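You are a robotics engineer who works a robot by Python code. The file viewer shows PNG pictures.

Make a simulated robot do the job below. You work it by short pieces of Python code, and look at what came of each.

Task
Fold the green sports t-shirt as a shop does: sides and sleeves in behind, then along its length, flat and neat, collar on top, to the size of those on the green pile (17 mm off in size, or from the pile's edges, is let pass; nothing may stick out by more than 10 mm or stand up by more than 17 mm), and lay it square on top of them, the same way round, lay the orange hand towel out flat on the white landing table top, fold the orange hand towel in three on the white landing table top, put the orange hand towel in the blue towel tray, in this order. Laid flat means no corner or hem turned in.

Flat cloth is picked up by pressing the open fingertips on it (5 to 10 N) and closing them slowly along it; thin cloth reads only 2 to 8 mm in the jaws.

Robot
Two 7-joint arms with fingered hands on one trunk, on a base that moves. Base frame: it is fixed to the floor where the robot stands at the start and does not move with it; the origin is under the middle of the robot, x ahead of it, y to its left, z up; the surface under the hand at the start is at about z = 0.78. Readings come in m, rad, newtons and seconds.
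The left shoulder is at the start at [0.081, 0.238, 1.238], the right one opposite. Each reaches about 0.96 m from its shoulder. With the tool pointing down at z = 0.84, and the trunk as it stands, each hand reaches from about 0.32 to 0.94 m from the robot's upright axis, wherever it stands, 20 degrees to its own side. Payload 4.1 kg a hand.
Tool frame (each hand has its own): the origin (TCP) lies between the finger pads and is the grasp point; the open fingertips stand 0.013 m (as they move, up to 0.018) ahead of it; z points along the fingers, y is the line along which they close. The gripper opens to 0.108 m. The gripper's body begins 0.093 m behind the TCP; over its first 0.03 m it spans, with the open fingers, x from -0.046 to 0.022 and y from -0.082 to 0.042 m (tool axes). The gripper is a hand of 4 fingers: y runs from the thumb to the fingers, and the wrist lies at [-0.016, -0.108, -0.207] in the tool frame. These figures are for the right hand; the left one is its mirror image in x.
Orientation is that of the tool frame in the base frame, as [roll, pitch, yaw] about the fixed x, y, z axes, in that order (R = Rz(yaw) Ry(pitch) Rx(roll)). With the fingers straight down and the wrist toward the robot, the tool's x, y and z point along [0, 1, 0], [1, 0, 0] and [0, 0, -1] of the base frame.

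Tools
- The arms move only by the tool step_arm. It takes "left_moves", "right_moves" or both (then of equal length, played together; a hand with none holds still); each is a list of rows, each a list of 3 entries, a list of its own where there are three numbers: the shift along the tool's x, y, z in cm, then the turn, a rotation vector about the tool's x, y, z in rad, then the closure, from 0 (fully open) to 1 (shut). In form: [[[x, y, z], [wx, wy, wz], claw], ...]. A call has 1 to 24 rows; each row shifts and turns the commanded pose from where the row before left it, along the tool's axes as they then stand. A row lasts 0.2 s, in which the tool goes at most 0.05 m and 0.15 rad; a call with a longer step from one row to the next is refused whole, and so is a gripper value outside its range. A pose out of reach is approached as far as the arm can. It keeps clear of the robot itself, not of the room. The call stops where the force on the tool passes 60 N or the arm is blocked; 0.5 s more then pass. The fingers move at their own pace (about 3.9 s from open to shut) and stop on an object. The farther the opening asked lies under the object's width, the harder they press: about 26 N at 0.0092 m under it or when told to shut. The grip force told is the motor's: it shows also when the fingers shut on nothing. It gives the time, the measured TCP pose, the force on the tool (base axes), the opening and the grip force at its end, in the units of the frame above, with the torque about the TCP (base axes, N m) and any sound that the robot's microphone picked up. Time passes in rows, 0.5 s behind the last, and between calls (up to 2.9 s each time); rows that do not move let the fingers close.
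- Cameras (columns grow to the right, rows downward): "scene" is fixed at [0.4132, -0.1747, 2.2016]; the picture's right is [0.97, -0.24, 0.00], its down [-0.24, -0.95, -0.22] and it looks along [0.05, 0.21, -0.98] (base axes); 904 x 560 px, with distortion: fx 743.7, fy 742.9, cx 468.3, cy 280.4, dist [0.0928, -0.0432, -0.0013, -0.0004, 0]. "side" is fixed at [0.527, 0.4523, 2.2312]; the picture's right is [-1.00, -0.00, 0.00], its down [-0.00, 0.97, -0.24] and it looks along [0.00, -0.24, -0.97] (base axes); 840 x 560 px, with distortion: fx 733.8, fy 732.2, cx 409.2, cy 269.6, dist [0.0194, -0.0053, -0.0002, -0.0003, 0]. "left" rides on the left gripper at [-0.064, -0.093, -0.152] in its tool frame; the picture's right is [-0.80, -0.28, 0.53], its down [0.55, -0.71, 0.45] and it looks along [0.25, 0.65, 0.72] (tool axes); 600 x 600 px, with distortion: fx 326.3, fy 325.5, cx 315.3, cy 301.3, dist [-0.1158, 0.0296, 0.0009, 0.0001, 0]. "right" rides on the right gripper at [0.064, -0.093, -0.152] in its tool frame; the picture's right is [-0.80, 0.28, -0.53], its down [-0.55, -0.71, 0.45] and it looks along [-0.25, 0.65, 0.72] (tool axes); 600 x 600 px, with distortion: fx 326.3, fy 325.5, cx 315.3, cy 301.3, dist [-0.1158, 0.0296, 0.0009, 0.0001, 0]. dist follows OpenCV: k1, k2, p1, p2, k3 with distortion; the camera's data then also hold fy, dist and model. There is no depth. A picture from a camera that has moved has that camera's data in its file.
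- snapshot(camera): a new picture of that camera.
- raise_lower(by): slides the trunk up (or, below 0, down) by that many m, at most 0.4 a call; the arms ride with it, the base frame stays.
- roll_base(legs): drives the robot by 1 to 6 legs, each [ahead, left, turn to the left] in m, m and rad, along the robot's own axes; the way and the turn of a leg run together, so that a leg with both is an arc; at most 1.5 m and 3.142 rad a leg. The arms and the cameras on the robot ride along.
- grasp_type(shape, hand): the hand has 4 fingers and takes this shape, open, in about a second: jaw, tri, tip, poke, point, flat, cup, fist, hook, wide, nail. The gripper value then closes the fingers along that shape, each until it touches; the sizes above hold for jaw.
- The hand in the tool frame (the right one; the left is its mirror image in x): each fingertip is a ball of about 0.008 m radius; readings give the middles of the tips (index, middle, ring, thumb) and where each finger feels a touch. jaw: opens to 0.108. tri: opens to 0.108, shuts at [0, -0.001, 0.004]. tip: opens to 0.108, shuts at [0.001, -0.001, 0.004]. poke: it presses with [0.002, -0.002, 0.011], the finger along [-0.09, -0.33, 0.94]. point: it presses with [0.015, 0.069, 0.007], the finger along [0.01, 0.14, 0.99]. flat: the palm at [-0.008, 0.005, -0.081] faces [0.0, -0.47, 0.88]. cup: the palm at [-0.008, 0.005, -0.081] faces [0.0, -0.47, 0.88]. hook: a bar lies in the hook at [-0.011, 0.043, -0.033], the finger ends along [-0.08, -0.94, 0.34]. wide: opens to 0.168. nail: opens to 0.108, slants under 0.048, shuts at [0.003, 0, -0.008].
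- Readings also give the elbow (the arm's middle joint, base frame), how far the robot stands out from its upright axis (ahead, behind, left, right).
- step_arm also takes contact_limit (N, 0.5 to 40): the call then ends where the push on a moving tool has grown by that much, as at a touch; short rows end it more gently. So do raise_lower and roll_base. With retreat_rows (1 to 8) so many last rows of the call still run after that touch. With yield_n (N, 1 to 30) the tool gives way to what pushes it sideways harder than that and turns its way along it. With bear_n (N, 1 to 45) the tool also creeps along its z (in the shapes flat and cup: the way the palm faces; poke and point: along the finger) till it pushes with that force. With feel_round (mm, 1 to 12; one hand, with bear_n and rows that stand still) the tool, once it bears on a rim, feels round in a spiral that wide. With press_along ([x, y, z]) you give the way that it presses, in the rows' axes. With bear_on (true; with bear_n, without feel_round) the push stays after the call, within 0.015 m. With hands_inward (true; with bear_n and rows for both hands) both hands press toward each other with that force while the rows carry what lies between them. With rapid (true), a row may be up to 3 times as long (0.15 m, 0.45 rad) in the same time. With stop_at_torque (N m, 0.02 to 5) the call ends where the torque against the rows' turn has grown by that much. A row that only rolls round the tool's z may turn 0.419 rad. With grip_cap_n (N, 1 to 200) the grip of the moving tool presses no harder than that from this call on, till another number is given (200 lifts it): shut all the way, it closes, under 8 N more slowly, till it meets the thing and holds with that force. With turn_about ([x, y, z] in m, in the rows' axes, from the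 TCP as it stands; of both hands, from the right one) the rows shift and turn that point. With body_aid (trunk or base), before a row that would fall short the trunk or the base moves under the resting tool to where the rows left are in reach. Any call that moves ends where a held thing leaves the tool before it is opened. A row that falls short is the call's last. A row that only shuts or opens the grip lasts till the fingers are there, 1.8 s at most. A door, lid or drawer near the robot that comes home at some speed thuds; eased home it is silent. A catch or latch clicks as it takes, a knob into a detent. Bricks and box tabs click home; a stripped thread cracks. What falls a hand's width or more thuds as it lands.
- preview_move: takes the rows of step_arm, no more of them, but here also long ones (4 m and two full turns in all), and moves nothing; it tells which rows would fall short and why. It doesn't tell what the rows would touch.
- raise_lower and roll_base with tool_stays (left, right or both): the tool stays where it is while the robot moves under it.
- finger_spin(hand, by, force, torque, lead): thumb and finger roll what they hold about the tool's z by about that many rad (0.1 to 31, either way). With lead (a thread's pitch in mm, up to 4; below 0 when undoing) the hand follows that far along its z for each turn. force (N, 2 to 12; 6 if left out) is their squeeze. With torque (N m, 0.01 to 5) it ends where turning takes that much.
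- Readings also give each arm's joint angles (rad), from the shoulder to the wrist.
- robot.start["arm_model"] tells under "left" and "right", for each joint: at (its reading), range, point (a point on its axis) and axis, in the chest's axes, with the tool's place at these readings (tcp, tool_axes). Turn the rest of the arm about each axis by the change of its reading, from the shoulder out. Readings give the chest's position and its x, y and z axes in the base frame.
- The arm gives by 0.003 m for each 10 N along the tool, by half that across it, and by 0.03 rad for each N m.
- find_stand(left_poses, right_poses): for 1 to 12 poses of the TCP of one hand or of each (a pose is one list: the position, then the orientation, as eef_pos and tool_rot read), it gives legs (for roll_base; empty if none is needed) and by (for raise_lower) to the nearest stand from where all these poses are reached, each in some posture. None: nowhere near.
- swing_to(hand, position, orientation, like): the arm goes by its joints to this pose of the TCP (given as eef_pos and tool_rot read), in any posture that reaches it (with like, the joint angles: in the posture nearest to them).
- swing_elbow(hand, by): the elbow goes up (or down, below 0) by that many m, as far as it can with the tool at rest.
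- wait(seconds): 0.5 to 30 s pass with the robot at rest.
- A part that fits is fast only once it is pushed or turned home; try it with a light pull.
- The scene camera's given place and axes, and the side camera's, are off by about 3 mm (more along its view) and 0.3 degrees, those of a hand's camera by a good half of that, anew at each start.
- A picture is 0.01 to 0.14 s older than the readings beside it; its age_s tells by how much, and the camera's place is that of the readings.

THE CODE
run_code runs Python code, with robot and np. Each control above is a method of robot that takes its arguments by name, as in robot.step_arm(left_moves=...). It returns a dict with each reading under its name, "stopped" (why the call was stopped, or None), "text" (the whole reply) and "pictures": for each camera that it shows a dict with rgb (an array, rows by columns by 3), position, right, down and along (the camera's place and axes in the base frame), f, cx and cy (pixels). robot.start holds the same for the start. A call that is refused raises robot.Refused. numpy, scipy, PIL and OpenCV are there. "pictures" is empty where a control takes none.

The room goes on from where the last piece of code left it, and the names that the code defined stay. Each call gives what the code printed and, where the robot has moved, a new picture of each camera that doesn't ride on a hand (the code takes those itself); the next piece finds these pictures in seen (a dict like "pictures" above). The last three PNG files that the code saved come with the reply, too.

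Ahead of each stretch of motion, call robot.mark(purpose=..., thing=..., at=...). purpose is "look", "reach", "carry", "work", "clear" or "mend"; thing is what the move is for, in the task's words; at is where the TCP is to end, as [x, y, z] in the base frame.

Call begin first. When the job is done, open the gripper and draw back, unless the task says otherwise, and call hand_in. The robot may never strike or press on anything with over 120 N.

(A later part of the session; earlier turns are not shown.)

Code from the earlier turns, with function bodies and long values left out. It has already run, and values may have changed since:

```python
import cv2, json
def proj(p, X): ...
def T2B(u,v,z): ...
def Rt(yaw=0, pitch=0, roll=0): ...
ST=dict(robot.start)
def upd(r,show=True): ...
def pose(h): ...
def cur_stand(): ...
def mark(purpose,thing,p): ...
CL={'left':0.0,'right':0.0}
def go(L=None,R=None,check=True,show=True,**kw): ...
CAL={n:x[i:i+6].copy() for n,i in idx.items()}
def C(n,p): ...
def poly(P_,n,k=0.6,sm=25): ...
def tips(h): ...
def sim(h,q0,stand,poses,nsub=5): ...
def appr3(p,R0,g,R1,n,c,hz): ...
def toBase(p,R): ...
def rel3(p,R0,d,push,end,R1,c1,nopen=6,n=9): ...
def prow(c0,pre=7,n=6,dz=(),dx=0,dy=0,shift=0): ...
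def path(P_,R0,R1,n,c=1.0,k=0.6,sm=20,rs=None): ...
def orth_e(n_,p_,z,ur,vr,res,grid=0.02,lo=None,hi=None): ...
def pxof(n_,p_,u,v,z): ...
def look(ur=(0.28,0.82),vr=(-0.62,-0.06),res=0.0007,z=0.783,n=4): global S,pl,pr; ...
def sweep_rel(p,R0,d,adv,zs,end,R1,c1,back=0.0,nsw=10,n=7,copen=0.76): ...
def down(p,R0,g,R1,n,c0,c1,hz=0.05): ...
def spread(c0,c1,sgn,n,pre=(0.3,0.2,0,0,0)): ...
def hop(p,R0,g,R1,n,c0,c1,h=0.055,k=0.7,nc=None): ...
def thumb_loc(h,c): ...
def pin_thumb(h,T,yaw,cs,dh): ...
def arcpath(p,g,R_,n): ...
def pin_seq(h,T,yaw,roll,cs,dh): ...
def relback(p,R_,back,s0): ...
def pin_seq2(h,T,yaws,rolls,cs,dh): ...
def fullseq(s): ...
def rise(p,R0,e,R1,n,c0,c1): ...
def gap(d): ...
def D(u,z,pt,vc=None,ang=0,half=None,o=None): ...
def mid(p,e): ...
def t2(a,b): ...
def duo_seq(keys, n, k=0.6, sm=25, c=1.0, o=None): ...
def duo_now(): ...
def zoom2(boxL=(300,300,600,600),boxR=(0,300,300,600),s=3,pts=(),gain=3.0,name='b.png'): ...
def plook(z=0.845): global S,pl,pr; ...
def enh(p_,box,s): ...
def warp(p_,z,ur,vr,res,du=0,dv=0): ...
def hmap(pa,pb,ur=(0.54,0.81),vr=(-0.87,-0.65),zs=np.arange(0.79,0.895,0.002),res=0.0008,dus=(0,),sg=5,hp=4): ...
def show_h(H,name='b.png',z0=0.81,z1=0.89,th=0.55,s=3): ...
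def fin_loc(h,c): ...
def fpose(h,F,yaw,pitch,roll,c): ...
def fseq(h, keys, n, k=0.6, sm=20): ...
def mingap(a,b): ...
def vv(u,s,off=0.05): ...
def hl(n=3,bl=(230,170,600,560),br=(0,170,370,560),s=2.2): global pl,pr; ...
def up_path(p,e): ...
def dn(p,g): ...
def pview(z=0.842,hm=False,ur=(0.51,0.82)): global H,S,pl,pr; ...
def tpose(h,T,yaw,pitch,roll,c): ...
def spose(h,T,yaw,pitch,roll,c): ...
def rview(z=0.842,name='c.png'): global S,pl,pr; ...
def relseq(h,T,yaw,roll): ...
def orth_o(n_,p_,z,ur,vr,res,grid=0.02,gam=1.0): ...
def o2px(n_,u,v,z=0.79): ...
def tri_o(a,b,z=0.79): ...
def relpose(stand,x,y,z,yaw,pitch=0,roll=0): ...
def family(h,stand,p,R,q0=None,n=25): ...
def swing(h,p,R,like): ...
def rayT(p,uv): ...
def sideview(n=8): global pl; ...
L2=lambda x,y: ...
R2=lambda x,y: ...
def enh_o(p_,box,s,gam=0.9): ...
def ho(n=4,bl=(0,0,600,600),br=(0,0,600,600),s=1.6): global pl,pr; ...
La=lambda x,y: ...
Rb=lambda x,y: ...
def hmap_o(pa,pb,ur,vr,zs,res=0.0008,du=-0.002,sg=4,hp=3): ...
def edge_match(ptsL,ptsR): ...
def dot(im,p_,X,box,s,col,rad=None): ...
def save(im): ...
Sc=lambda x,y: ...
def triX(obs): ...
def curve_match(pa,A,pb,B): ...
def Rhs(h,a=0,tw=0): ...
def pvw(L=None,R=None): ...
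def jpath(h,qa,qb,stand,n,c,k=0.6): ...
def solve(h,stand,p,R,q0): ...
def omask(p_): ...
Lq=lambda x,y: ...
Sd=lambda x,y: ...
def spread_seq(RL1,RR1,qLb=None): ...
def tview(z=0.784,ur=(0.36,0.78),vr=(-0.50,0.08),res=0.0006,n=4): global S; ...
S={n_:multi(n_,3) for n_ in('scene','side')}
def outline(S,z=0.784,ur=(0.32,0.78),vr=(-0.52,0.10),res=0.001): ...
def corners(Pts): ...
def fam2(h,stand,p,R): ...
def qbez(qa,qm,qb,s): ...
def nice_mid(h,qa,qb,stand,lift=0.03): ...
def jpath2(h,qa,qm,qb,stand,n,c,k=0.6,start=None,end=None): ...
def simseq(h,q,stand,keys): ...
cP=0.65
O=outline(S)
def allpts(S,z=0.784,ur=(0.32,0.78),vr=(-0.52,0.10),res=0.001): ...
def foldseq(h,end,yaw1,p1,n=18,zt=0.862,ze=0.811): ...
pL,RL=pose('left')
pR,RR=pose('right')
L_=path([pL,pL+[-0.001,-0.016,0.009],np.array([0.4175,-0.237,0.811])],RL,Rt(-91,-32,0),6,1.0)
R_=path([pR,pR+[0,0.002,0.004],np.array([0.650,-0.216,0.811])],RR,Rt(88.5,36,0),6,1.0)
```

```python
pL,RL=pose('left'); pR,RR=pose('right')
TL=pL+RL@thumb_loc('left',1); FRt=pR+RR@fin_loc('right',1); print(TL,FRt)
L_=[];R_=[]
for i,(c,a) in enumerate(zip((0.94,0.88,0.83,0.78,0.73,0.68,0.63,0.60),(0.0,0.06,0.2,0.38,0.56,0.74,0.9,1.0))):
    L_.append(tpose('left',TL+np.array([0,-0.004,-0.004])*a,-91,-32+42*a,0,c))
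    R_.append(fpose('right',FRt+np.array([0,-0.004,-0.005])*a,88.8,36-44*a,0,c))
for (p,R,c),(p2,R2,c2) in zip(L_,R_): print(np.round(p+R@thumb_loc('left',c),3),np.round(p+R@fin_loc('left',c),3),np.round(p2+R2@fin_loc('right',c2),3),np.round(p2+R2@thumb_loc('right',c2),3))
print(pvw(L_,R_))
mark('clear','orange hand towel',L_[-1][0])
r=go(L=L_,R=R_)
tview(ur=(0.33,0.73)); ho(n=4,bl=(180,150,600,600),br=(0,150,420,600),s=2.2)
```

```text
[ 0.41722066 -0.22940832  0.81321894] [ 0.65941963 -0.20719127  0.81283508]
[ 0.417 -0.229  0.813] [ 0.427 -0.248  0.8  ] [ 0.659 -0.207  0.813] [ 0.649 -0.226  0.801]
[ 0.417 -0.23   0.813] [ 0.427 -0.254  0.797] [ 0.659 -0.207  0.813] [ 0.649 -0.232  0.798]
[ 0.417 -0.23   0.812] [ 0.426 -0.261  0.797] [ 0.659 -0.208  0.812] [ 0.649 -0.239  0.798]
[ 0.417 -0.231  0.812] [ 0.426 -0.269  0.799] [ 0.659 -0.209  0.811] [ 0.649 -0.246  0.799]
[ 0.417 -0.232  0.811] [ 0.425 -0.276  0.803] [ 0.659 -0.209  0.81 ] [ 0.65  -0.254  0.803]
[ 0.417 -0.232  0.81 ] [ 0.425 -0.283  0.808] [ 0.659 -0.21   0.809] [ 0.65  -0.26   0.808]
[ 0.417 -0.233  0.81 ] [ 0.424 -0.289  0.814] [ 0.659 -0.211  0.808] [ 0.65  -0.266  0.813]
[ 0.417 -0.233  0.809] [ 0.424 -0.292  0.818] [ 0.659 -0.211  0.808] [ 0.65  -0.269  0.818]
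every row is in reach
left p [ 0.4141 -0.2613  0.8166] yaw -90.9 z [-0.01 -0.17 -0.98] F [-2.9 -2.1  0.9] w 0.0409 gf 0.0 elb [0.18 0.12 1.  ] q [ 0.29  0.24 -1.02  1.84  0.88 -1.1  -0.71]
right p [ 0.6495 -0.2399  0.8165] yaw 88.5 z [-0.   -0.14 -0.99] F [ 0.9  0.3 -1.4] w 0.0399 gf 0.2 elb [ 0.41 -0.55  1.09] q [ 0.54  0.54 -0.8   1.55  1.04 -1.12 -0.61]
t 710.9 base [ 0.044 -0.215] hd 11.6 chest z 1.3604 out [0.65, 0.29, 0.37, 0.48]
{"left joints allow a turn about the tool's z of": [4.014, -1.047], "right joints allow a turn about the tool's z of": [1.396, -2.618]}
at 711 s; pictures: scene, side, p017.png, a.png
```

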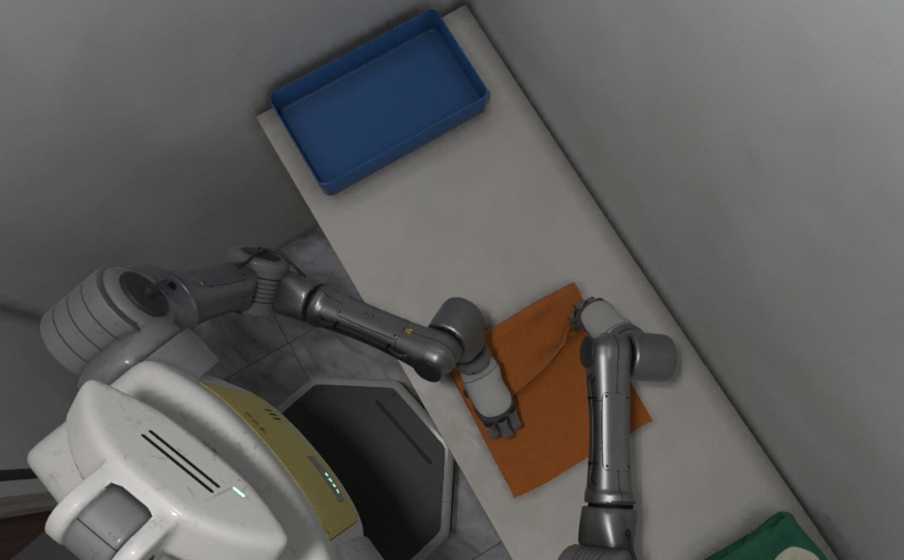

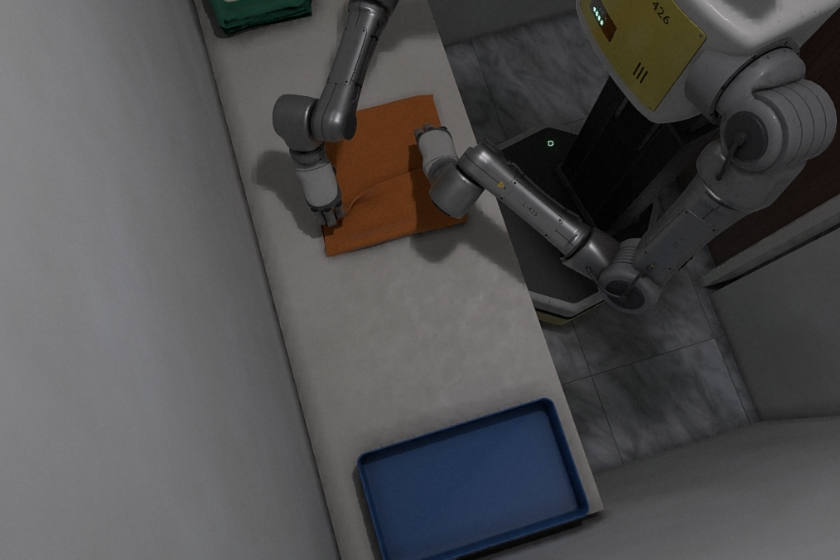

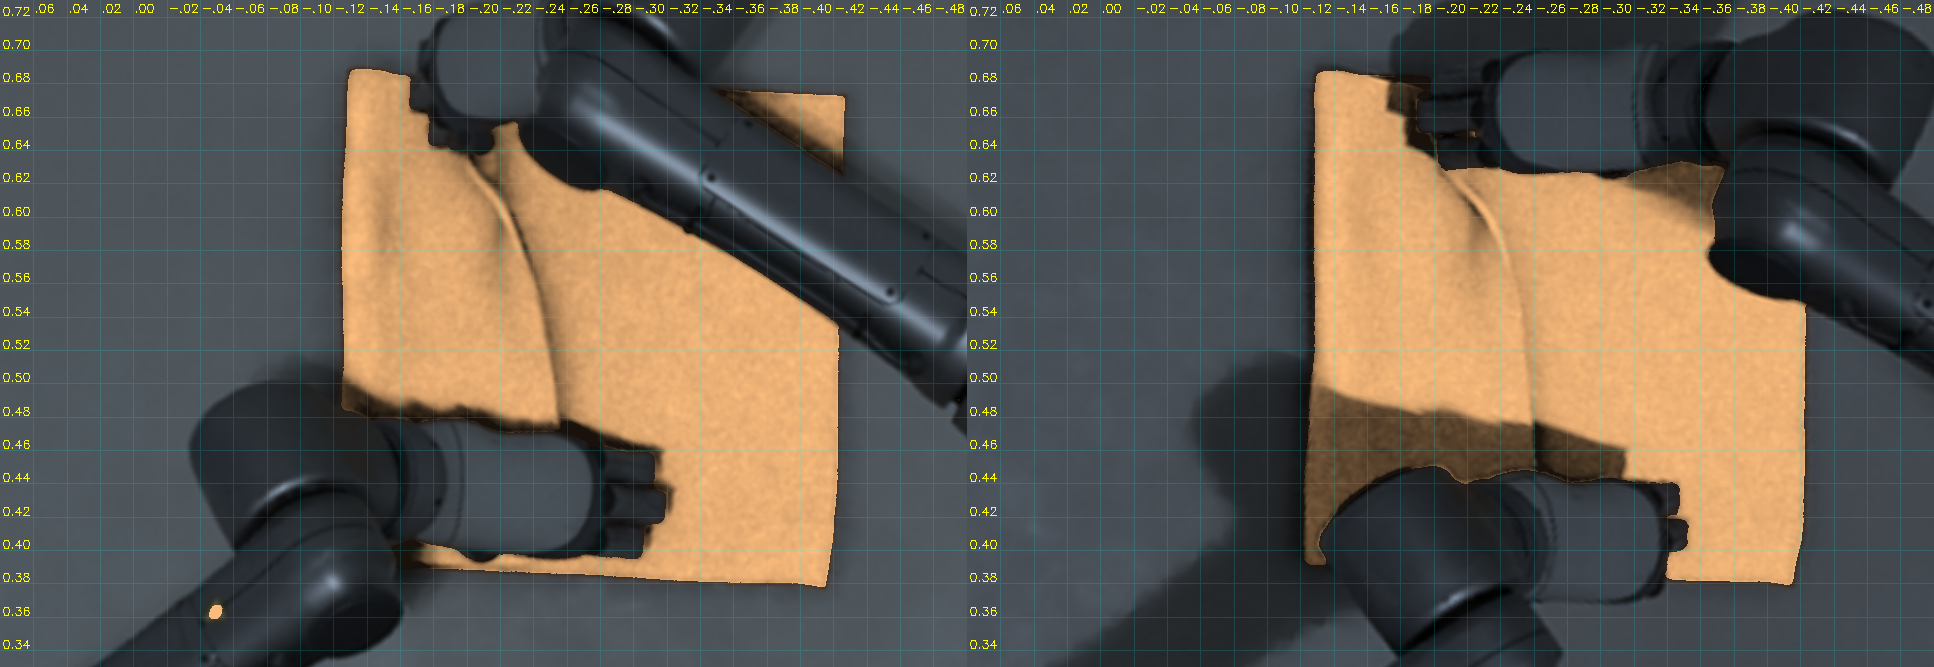

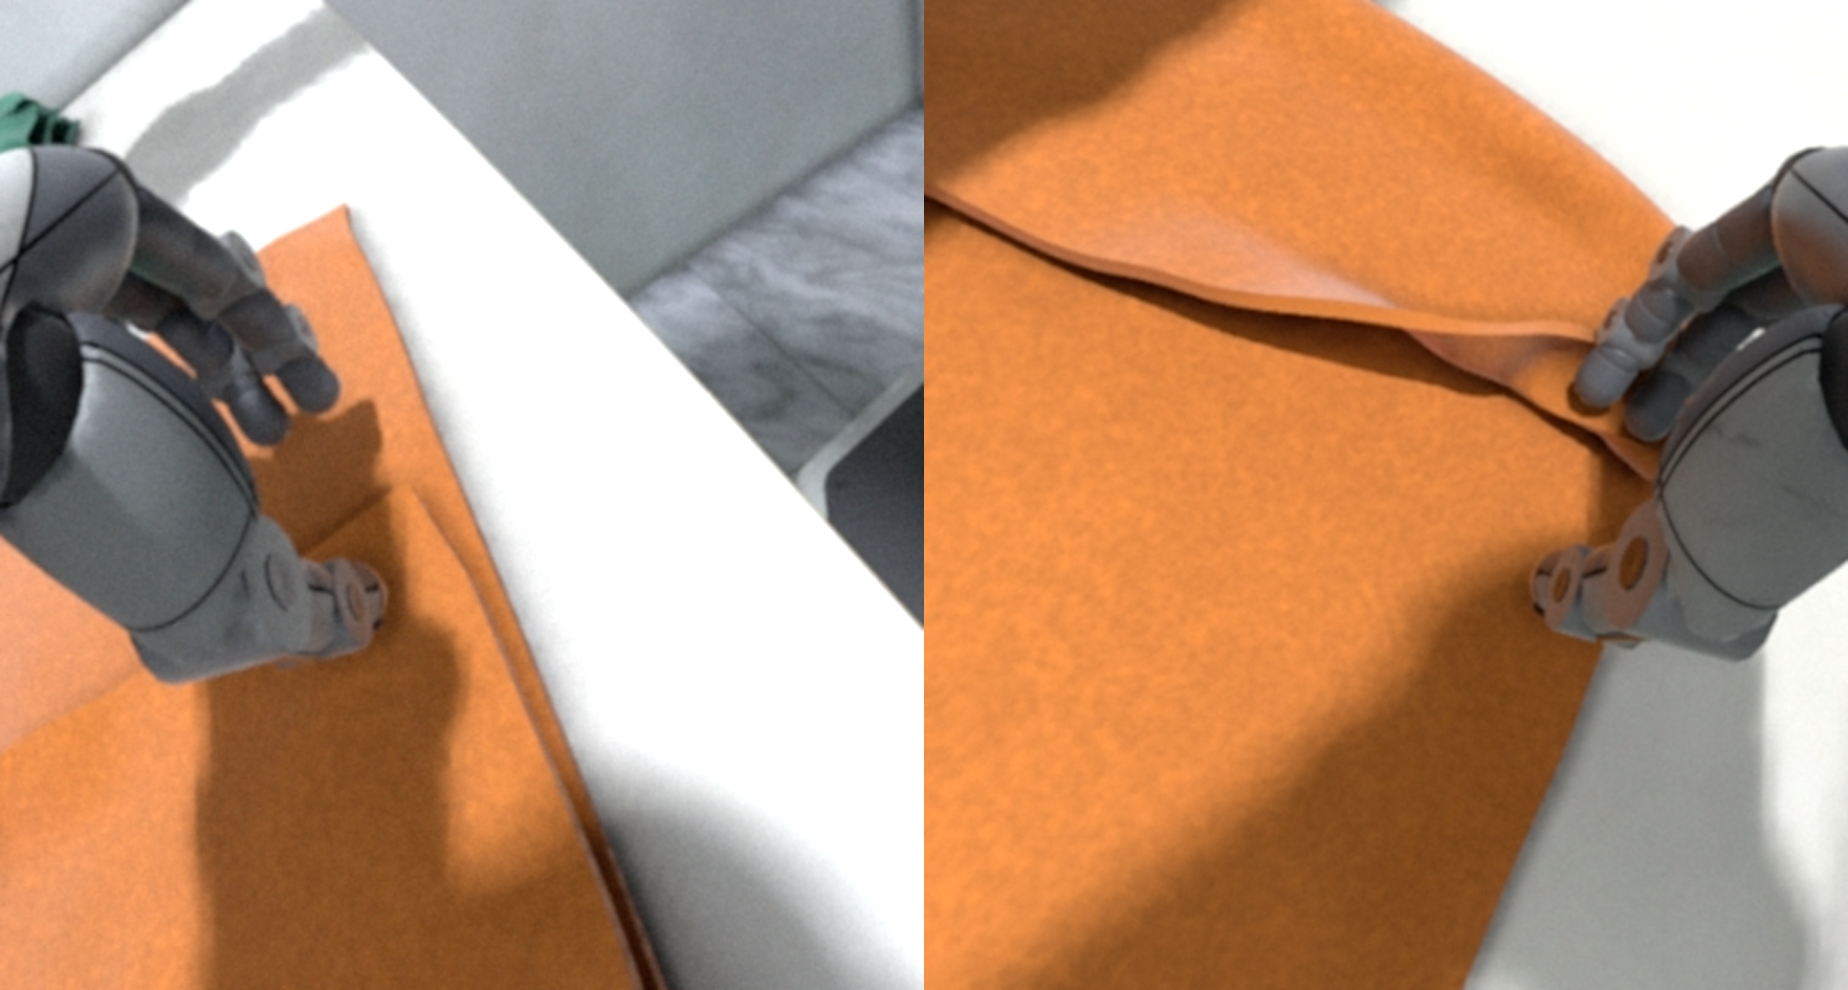

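```python
pL,RL=pose('left'); pR,RR=pose('right')
L_=path([pL,pL+[0,-0.004,0.025],pL+[-0.002,-0.03,0.045]],RL,Rt(-92,6,0),6,0.6)
R_=path([pR,pR+[0,-0.002,0.025],pR+[0,-0.012,0.052]],RR,Rt(88,-4,0),6,0.6)
mark('clear','orange hand towel',R_[-1][0])
r=go(L=L_,R=R_)
tview(ur=(0.33,0.73)); ho(n=4,bl=(180,150,600,600),br=(0,150,420,600),s=2.2)
```

```text
left p [ 0.4121 -0.2916  0.8613] yaw -91.6 z [-0.   -0.1  -0.99] F [-1.1 -0.7 -1.5] w 0.0413 gf 0.1 elb [0.21 0.1  1.01] q [ 0.38  0.2  -1.1   1.92  0.79 -1.19 -0.51]
right p [ 0.6495 -0.252   0.868 ] yaw 88.1 z [-0.   -0.07 -1.  ] F [ 0.4  0.1 -2. ] w 0.0406 gf 0.1 elb [ 0.41 -0.58  1.1 ] q [ 0.53  0.64 -0.74  1.69  1.13 -1.15 -0.58]
t 712.5 base [ 0.044 -0.215] hd 11.6 chest z 1.3593 out [0.64, 0.29, 0.35, 0.52]
{"left joints allow a turn about the tool's z of": [1.571, -1.047], "right joints allow a turn about the tool's z of": [1.396, -2.967]}
at 712 s; pictures: scene, side, p018.png, a.png
```

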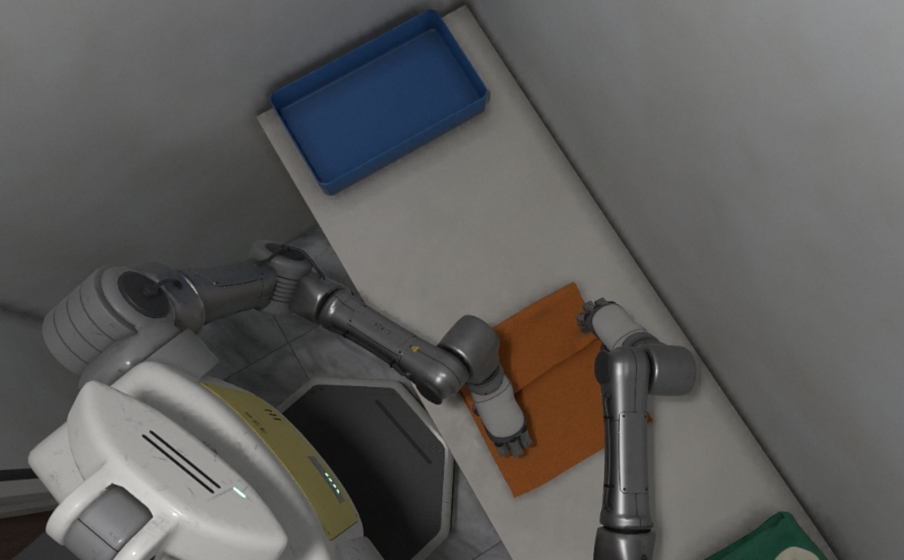

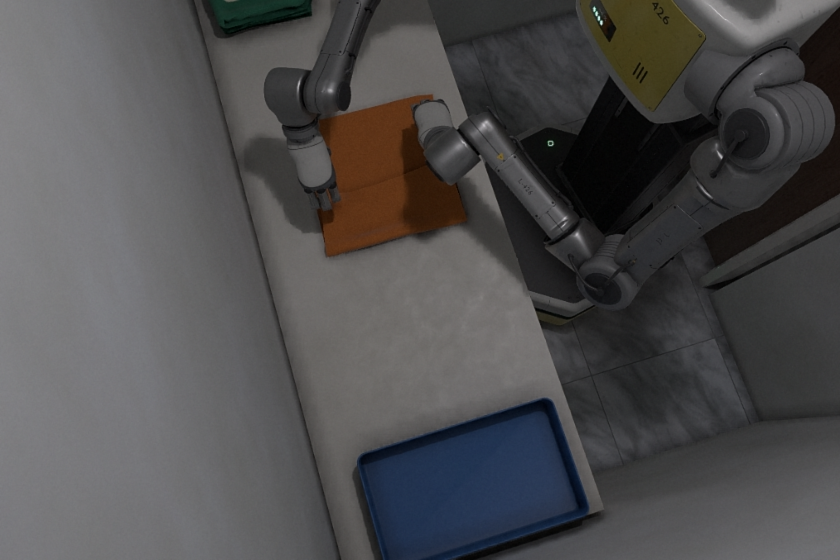

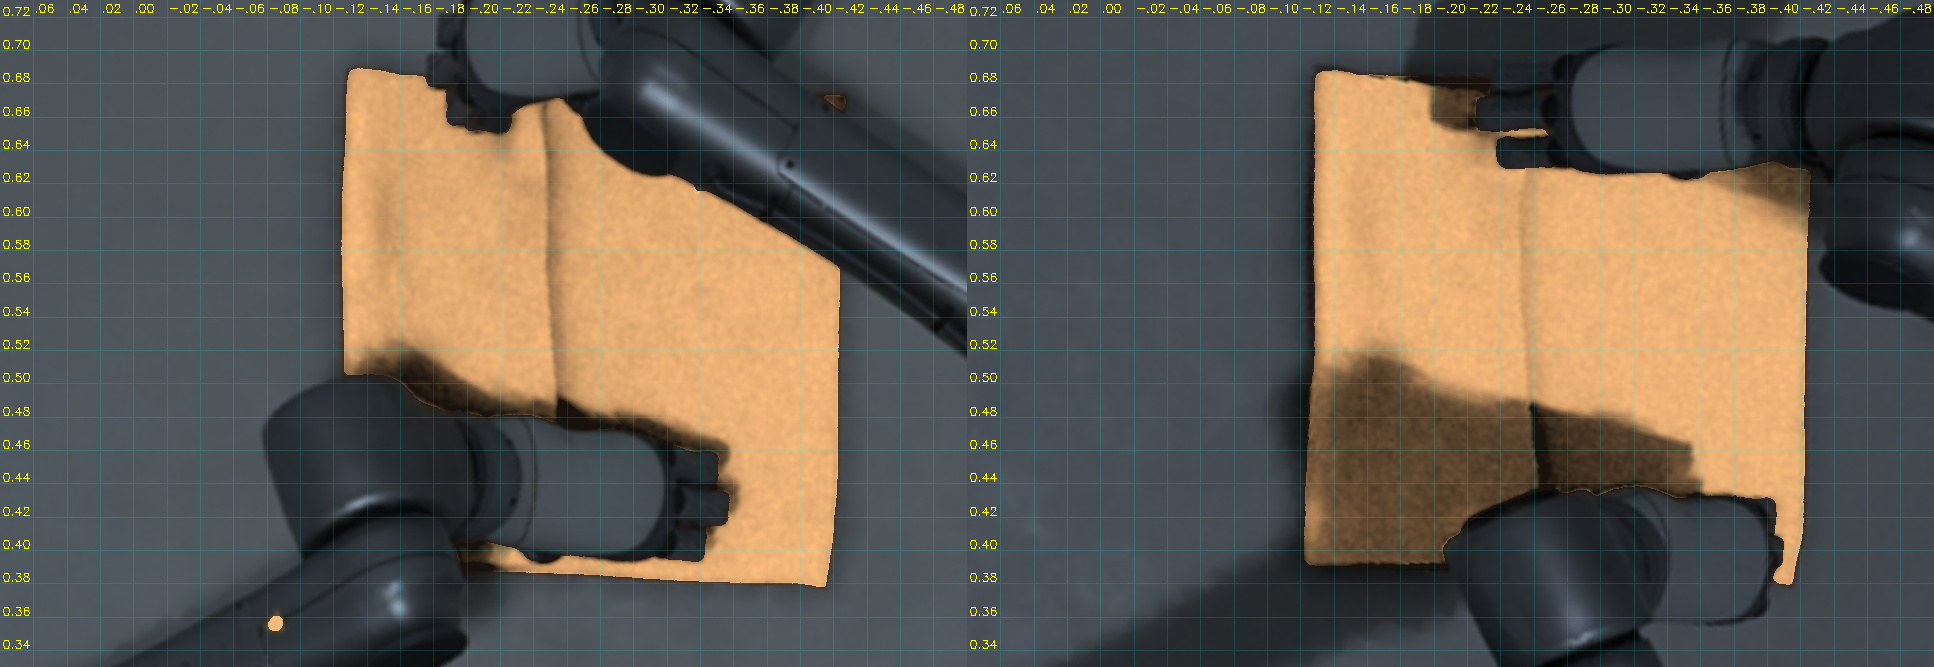

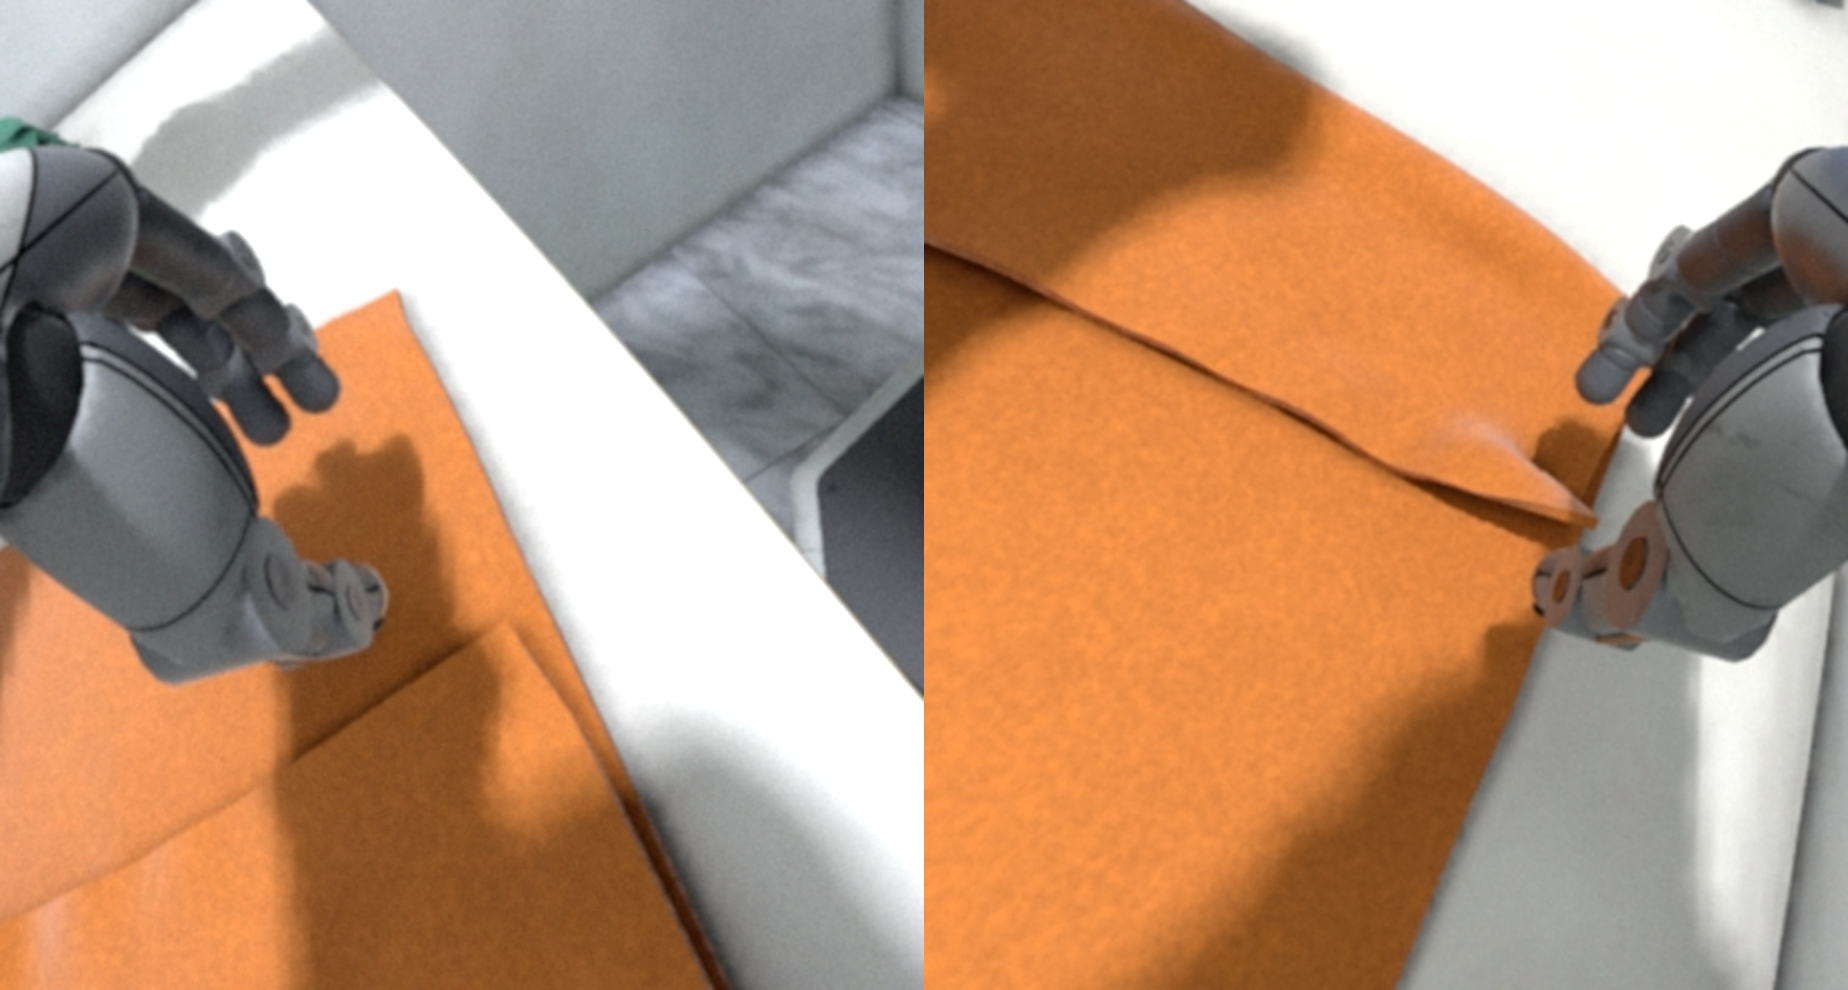

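```python
gB_L=np.array([0.409,-0.402,0.7955]); gB_R=np.array([0.642,-0.408,0.7955]); RB_L=Rt(-93,-1,0); RB_R=Rt(88,5,0)
pL,RL=pose('left'); pR,RR=pose('right'); n=10
L_=down(pL,RL,gB_L+[0,0,0.0055],RB_L,n,0.6,cP,hz=0.045); R_=down(pR,RR,gB_R+[0,0,0.005],RB_R,n,0.6,cP,hz=0.045)
print(pvw(L_,R_))
for h,s_ in(('left',L_),('right',R_)):
    q,e,el,wr,mg=sim(h,ST[h+'_joint angles'],cur_stand(),[(a,b) for a,b,c in s_]); print(h,np.round(q,2),round(e,4),round(mg,2),'elb',np.round(el[-1],2),np.round(el.min(0),2),np.round(el.max(0),2))
mark('reach','orange hand towel',gB_R)
r=go(L=L_,R=R_)
print(tips('left'),tips('right'))
tview(ur=(0.33,0.73)); ho(n=3,bl=(200,200,600,600),br=(0,200,400,600),s=2.3)
```

```text
every row is in reach
left [ 0.43 -0.1  -1.25  1.5   0.64 -1.12 -0.45] 0.0 0.3 elb [ 0.24 -0.01  1.01] [ 0.22 -0.01  1.01] [0.25 0.1  1.01]
right [ 0.31  0.81 -0.54  1.53  1.52 -1.04 -1.14] 0.0001 0.78 elb [ 0.35 -0.66  1.1 ] [ 0.35 -0.67  1.1 ] [ 0.42 -0.58  1.11]
left p [ 0.4089 -0.402   0.8008] yaw -93.1 z [-0.    0.02 -1.  ] F [-0.6 -0.7  1.1] w 0.0381 gf 0.0 elb [0.28 0.01 1.04] q [ 0.58 -0.04 -1.38  1.52  0.72 -1.   -0.31]
right p [ 0.6412 -0.4082  0.801 ] yaw 88.2 z [ 0.    0.09 -1.  ] F [-0.1  1.  -1.5] w 0.0385 gf 0.0 elb [ 0.35 -0.66  1.11] q [ 0.32  0.8  -0.55  1.52  1.52 -1.03 -1.14]
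t 715.0 base [ 0.044 -0.215] hd 11.6 chest z 1.36 out [0.6, 0.29, 0.31, 0.58]
{"left joints allow a turn about the tool's z of": [0.873, -0.524], "right joints allow a turn about the tool's z of": [1.571, -2.618]}
[[ 0.3992049  -0.42739391  0.79599878]
 [ 0.41672253 -0.4294538   0.79670555]
 [ 0.4352827  -0.43091425  0.79962226]
 [ 0.41235819 -0.37475204  0.79785491]] [[ 0.63284703 -0.38106284  0.79908936]
 [ 0.6509302  -0.38188522  0.7997697 ]
 [ 0.66943203 -0.3821143   0.80391453]
 [ 0.64226323 -0.43530422  0.79586787]]
at 715 s; pictures: scene, side, p019.png, a.png
```

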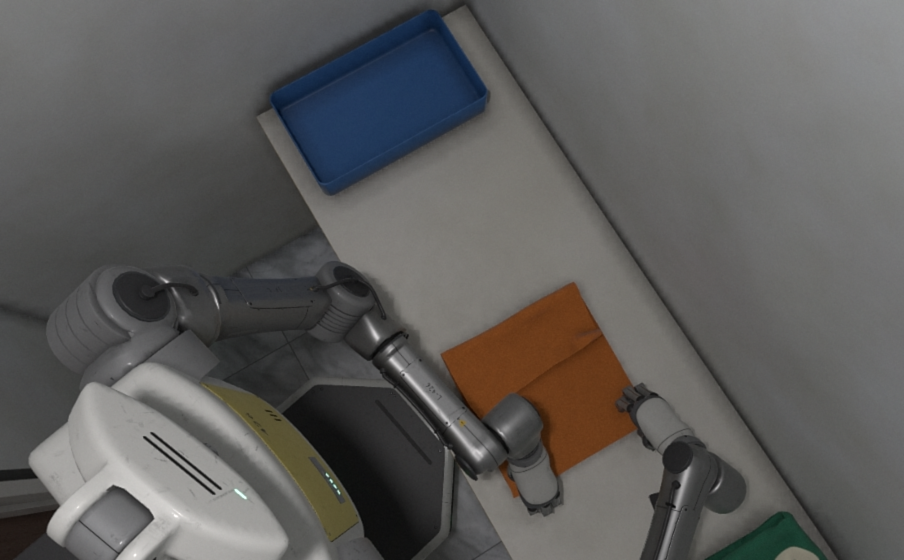

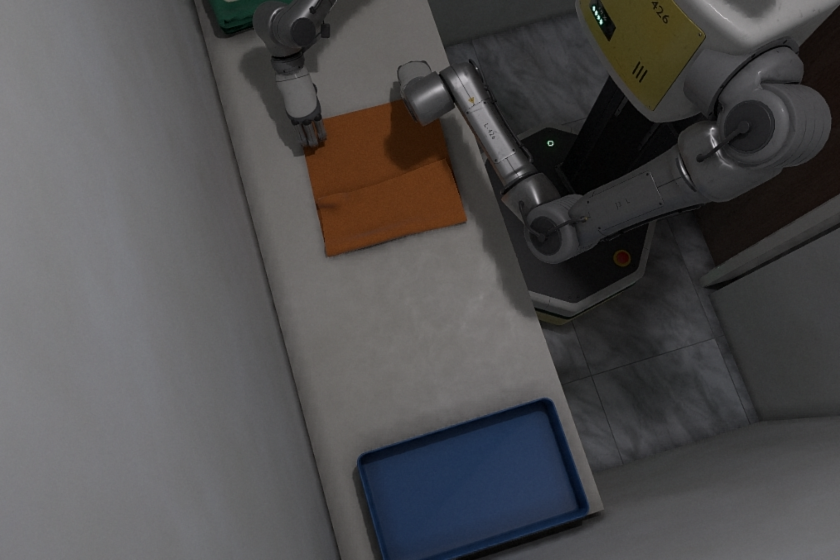

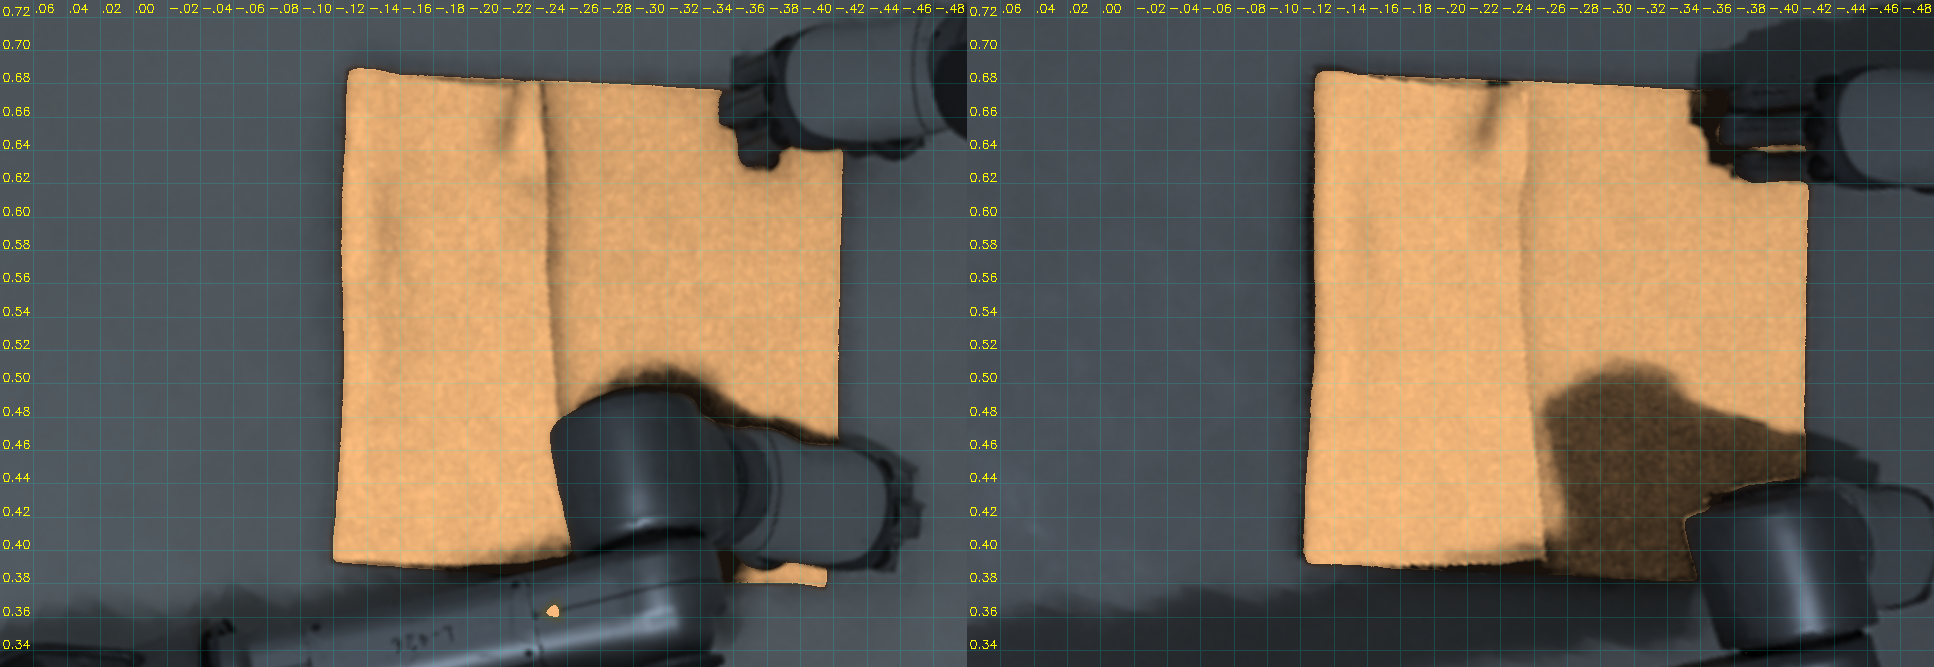

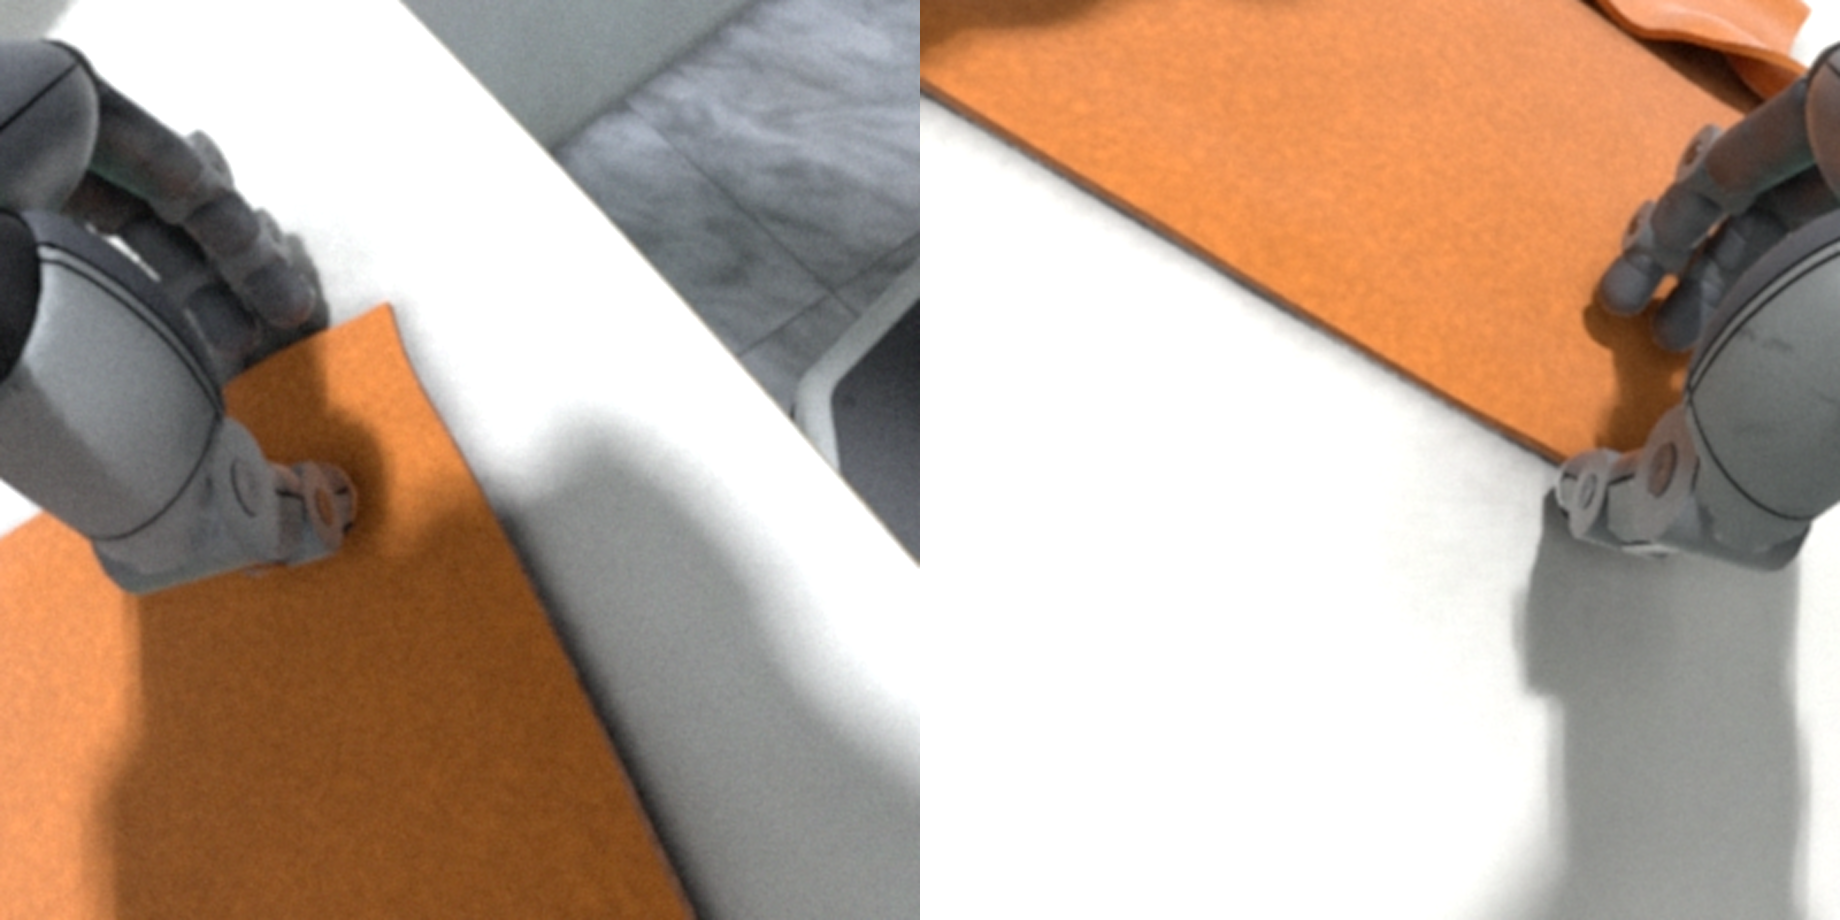

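```python
rl=prow(cP,pre=6,n=8,dz=(0.3,0.2),shift=-0.020); rr=prow(cP,pre=6,n=8,dz=(0.3,0.2),shift=0.013)
mark('reach','orange hand towel',gB_R)
r=upd(robot.step_arm(left_moves=rl,right_moves=rr,bear_n=6.5)); CL['left']=CL['right']=1.0
print(tips('left'),tips('right'))
tview(ur=(0.33,0.73)); ho(n=3,bl=(250,260,450,460),br=(180,260,380,460),s=4.6)
```

```text
left p [ 0.4088 -0.3834  0.7928] yaw -93.1 z [-0.    0.01 -1.  ] F [-1.3 -3.2  8.2] w 0.0084 gf 25.7 elb [0.28 0.03 1.04] q [ 0.56  0.01 -1.38  1.54  0.74 -0.98 -0.34]
right p [ 0.6418 -0.3939  0.7941] yaw 88.1 z [ 0.    0.09 -1.  ] F [ 0.2 -1.8  6.9] w 0.0059 gf 26.1 elb [ 0.35 -0.65  1.1 ] q [ 0.34  0.77 -0.57  1.5   1.5  -1.02 -1.14]
t 718.7 base [ 0.044 -0.215] hd 11.6 chest z 1.3601 out [0.6, 0.29, 0.3, 0.57]
{'left_mean force': [-0.16, -3.54, 7.59], 'left_touch': [[-0.0068, 0.0144, 0.0136], None, None, None], 'right_mean force': [1.4, -2.04, 6.44], "left joints allow a turn about the tool's z of": [1.047, -0.698], "right joints allow a turn about the tool's z of": [1.571, -2.618]}
[[ 0.39915467 -0.39702326  0.78884821]
 [ 0.41837442 -0.39536576  0.78982482]
 [ 0.4353323  -0.39299967  0.7919158 ]
 [ 0.40609075 -0.38194067  0.79422465]] [[ 0.63327656 -0.38307431  0.79101815]
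 [ 0.65165862 -0.38392059  0.79029435]
 [ 0.66891071 -0.38867137  0.79323635]
 [ 0.63935278 -0.39596797  0.79481067]]
at 719 s; pictures: scene, side, p020.png, a.png
```

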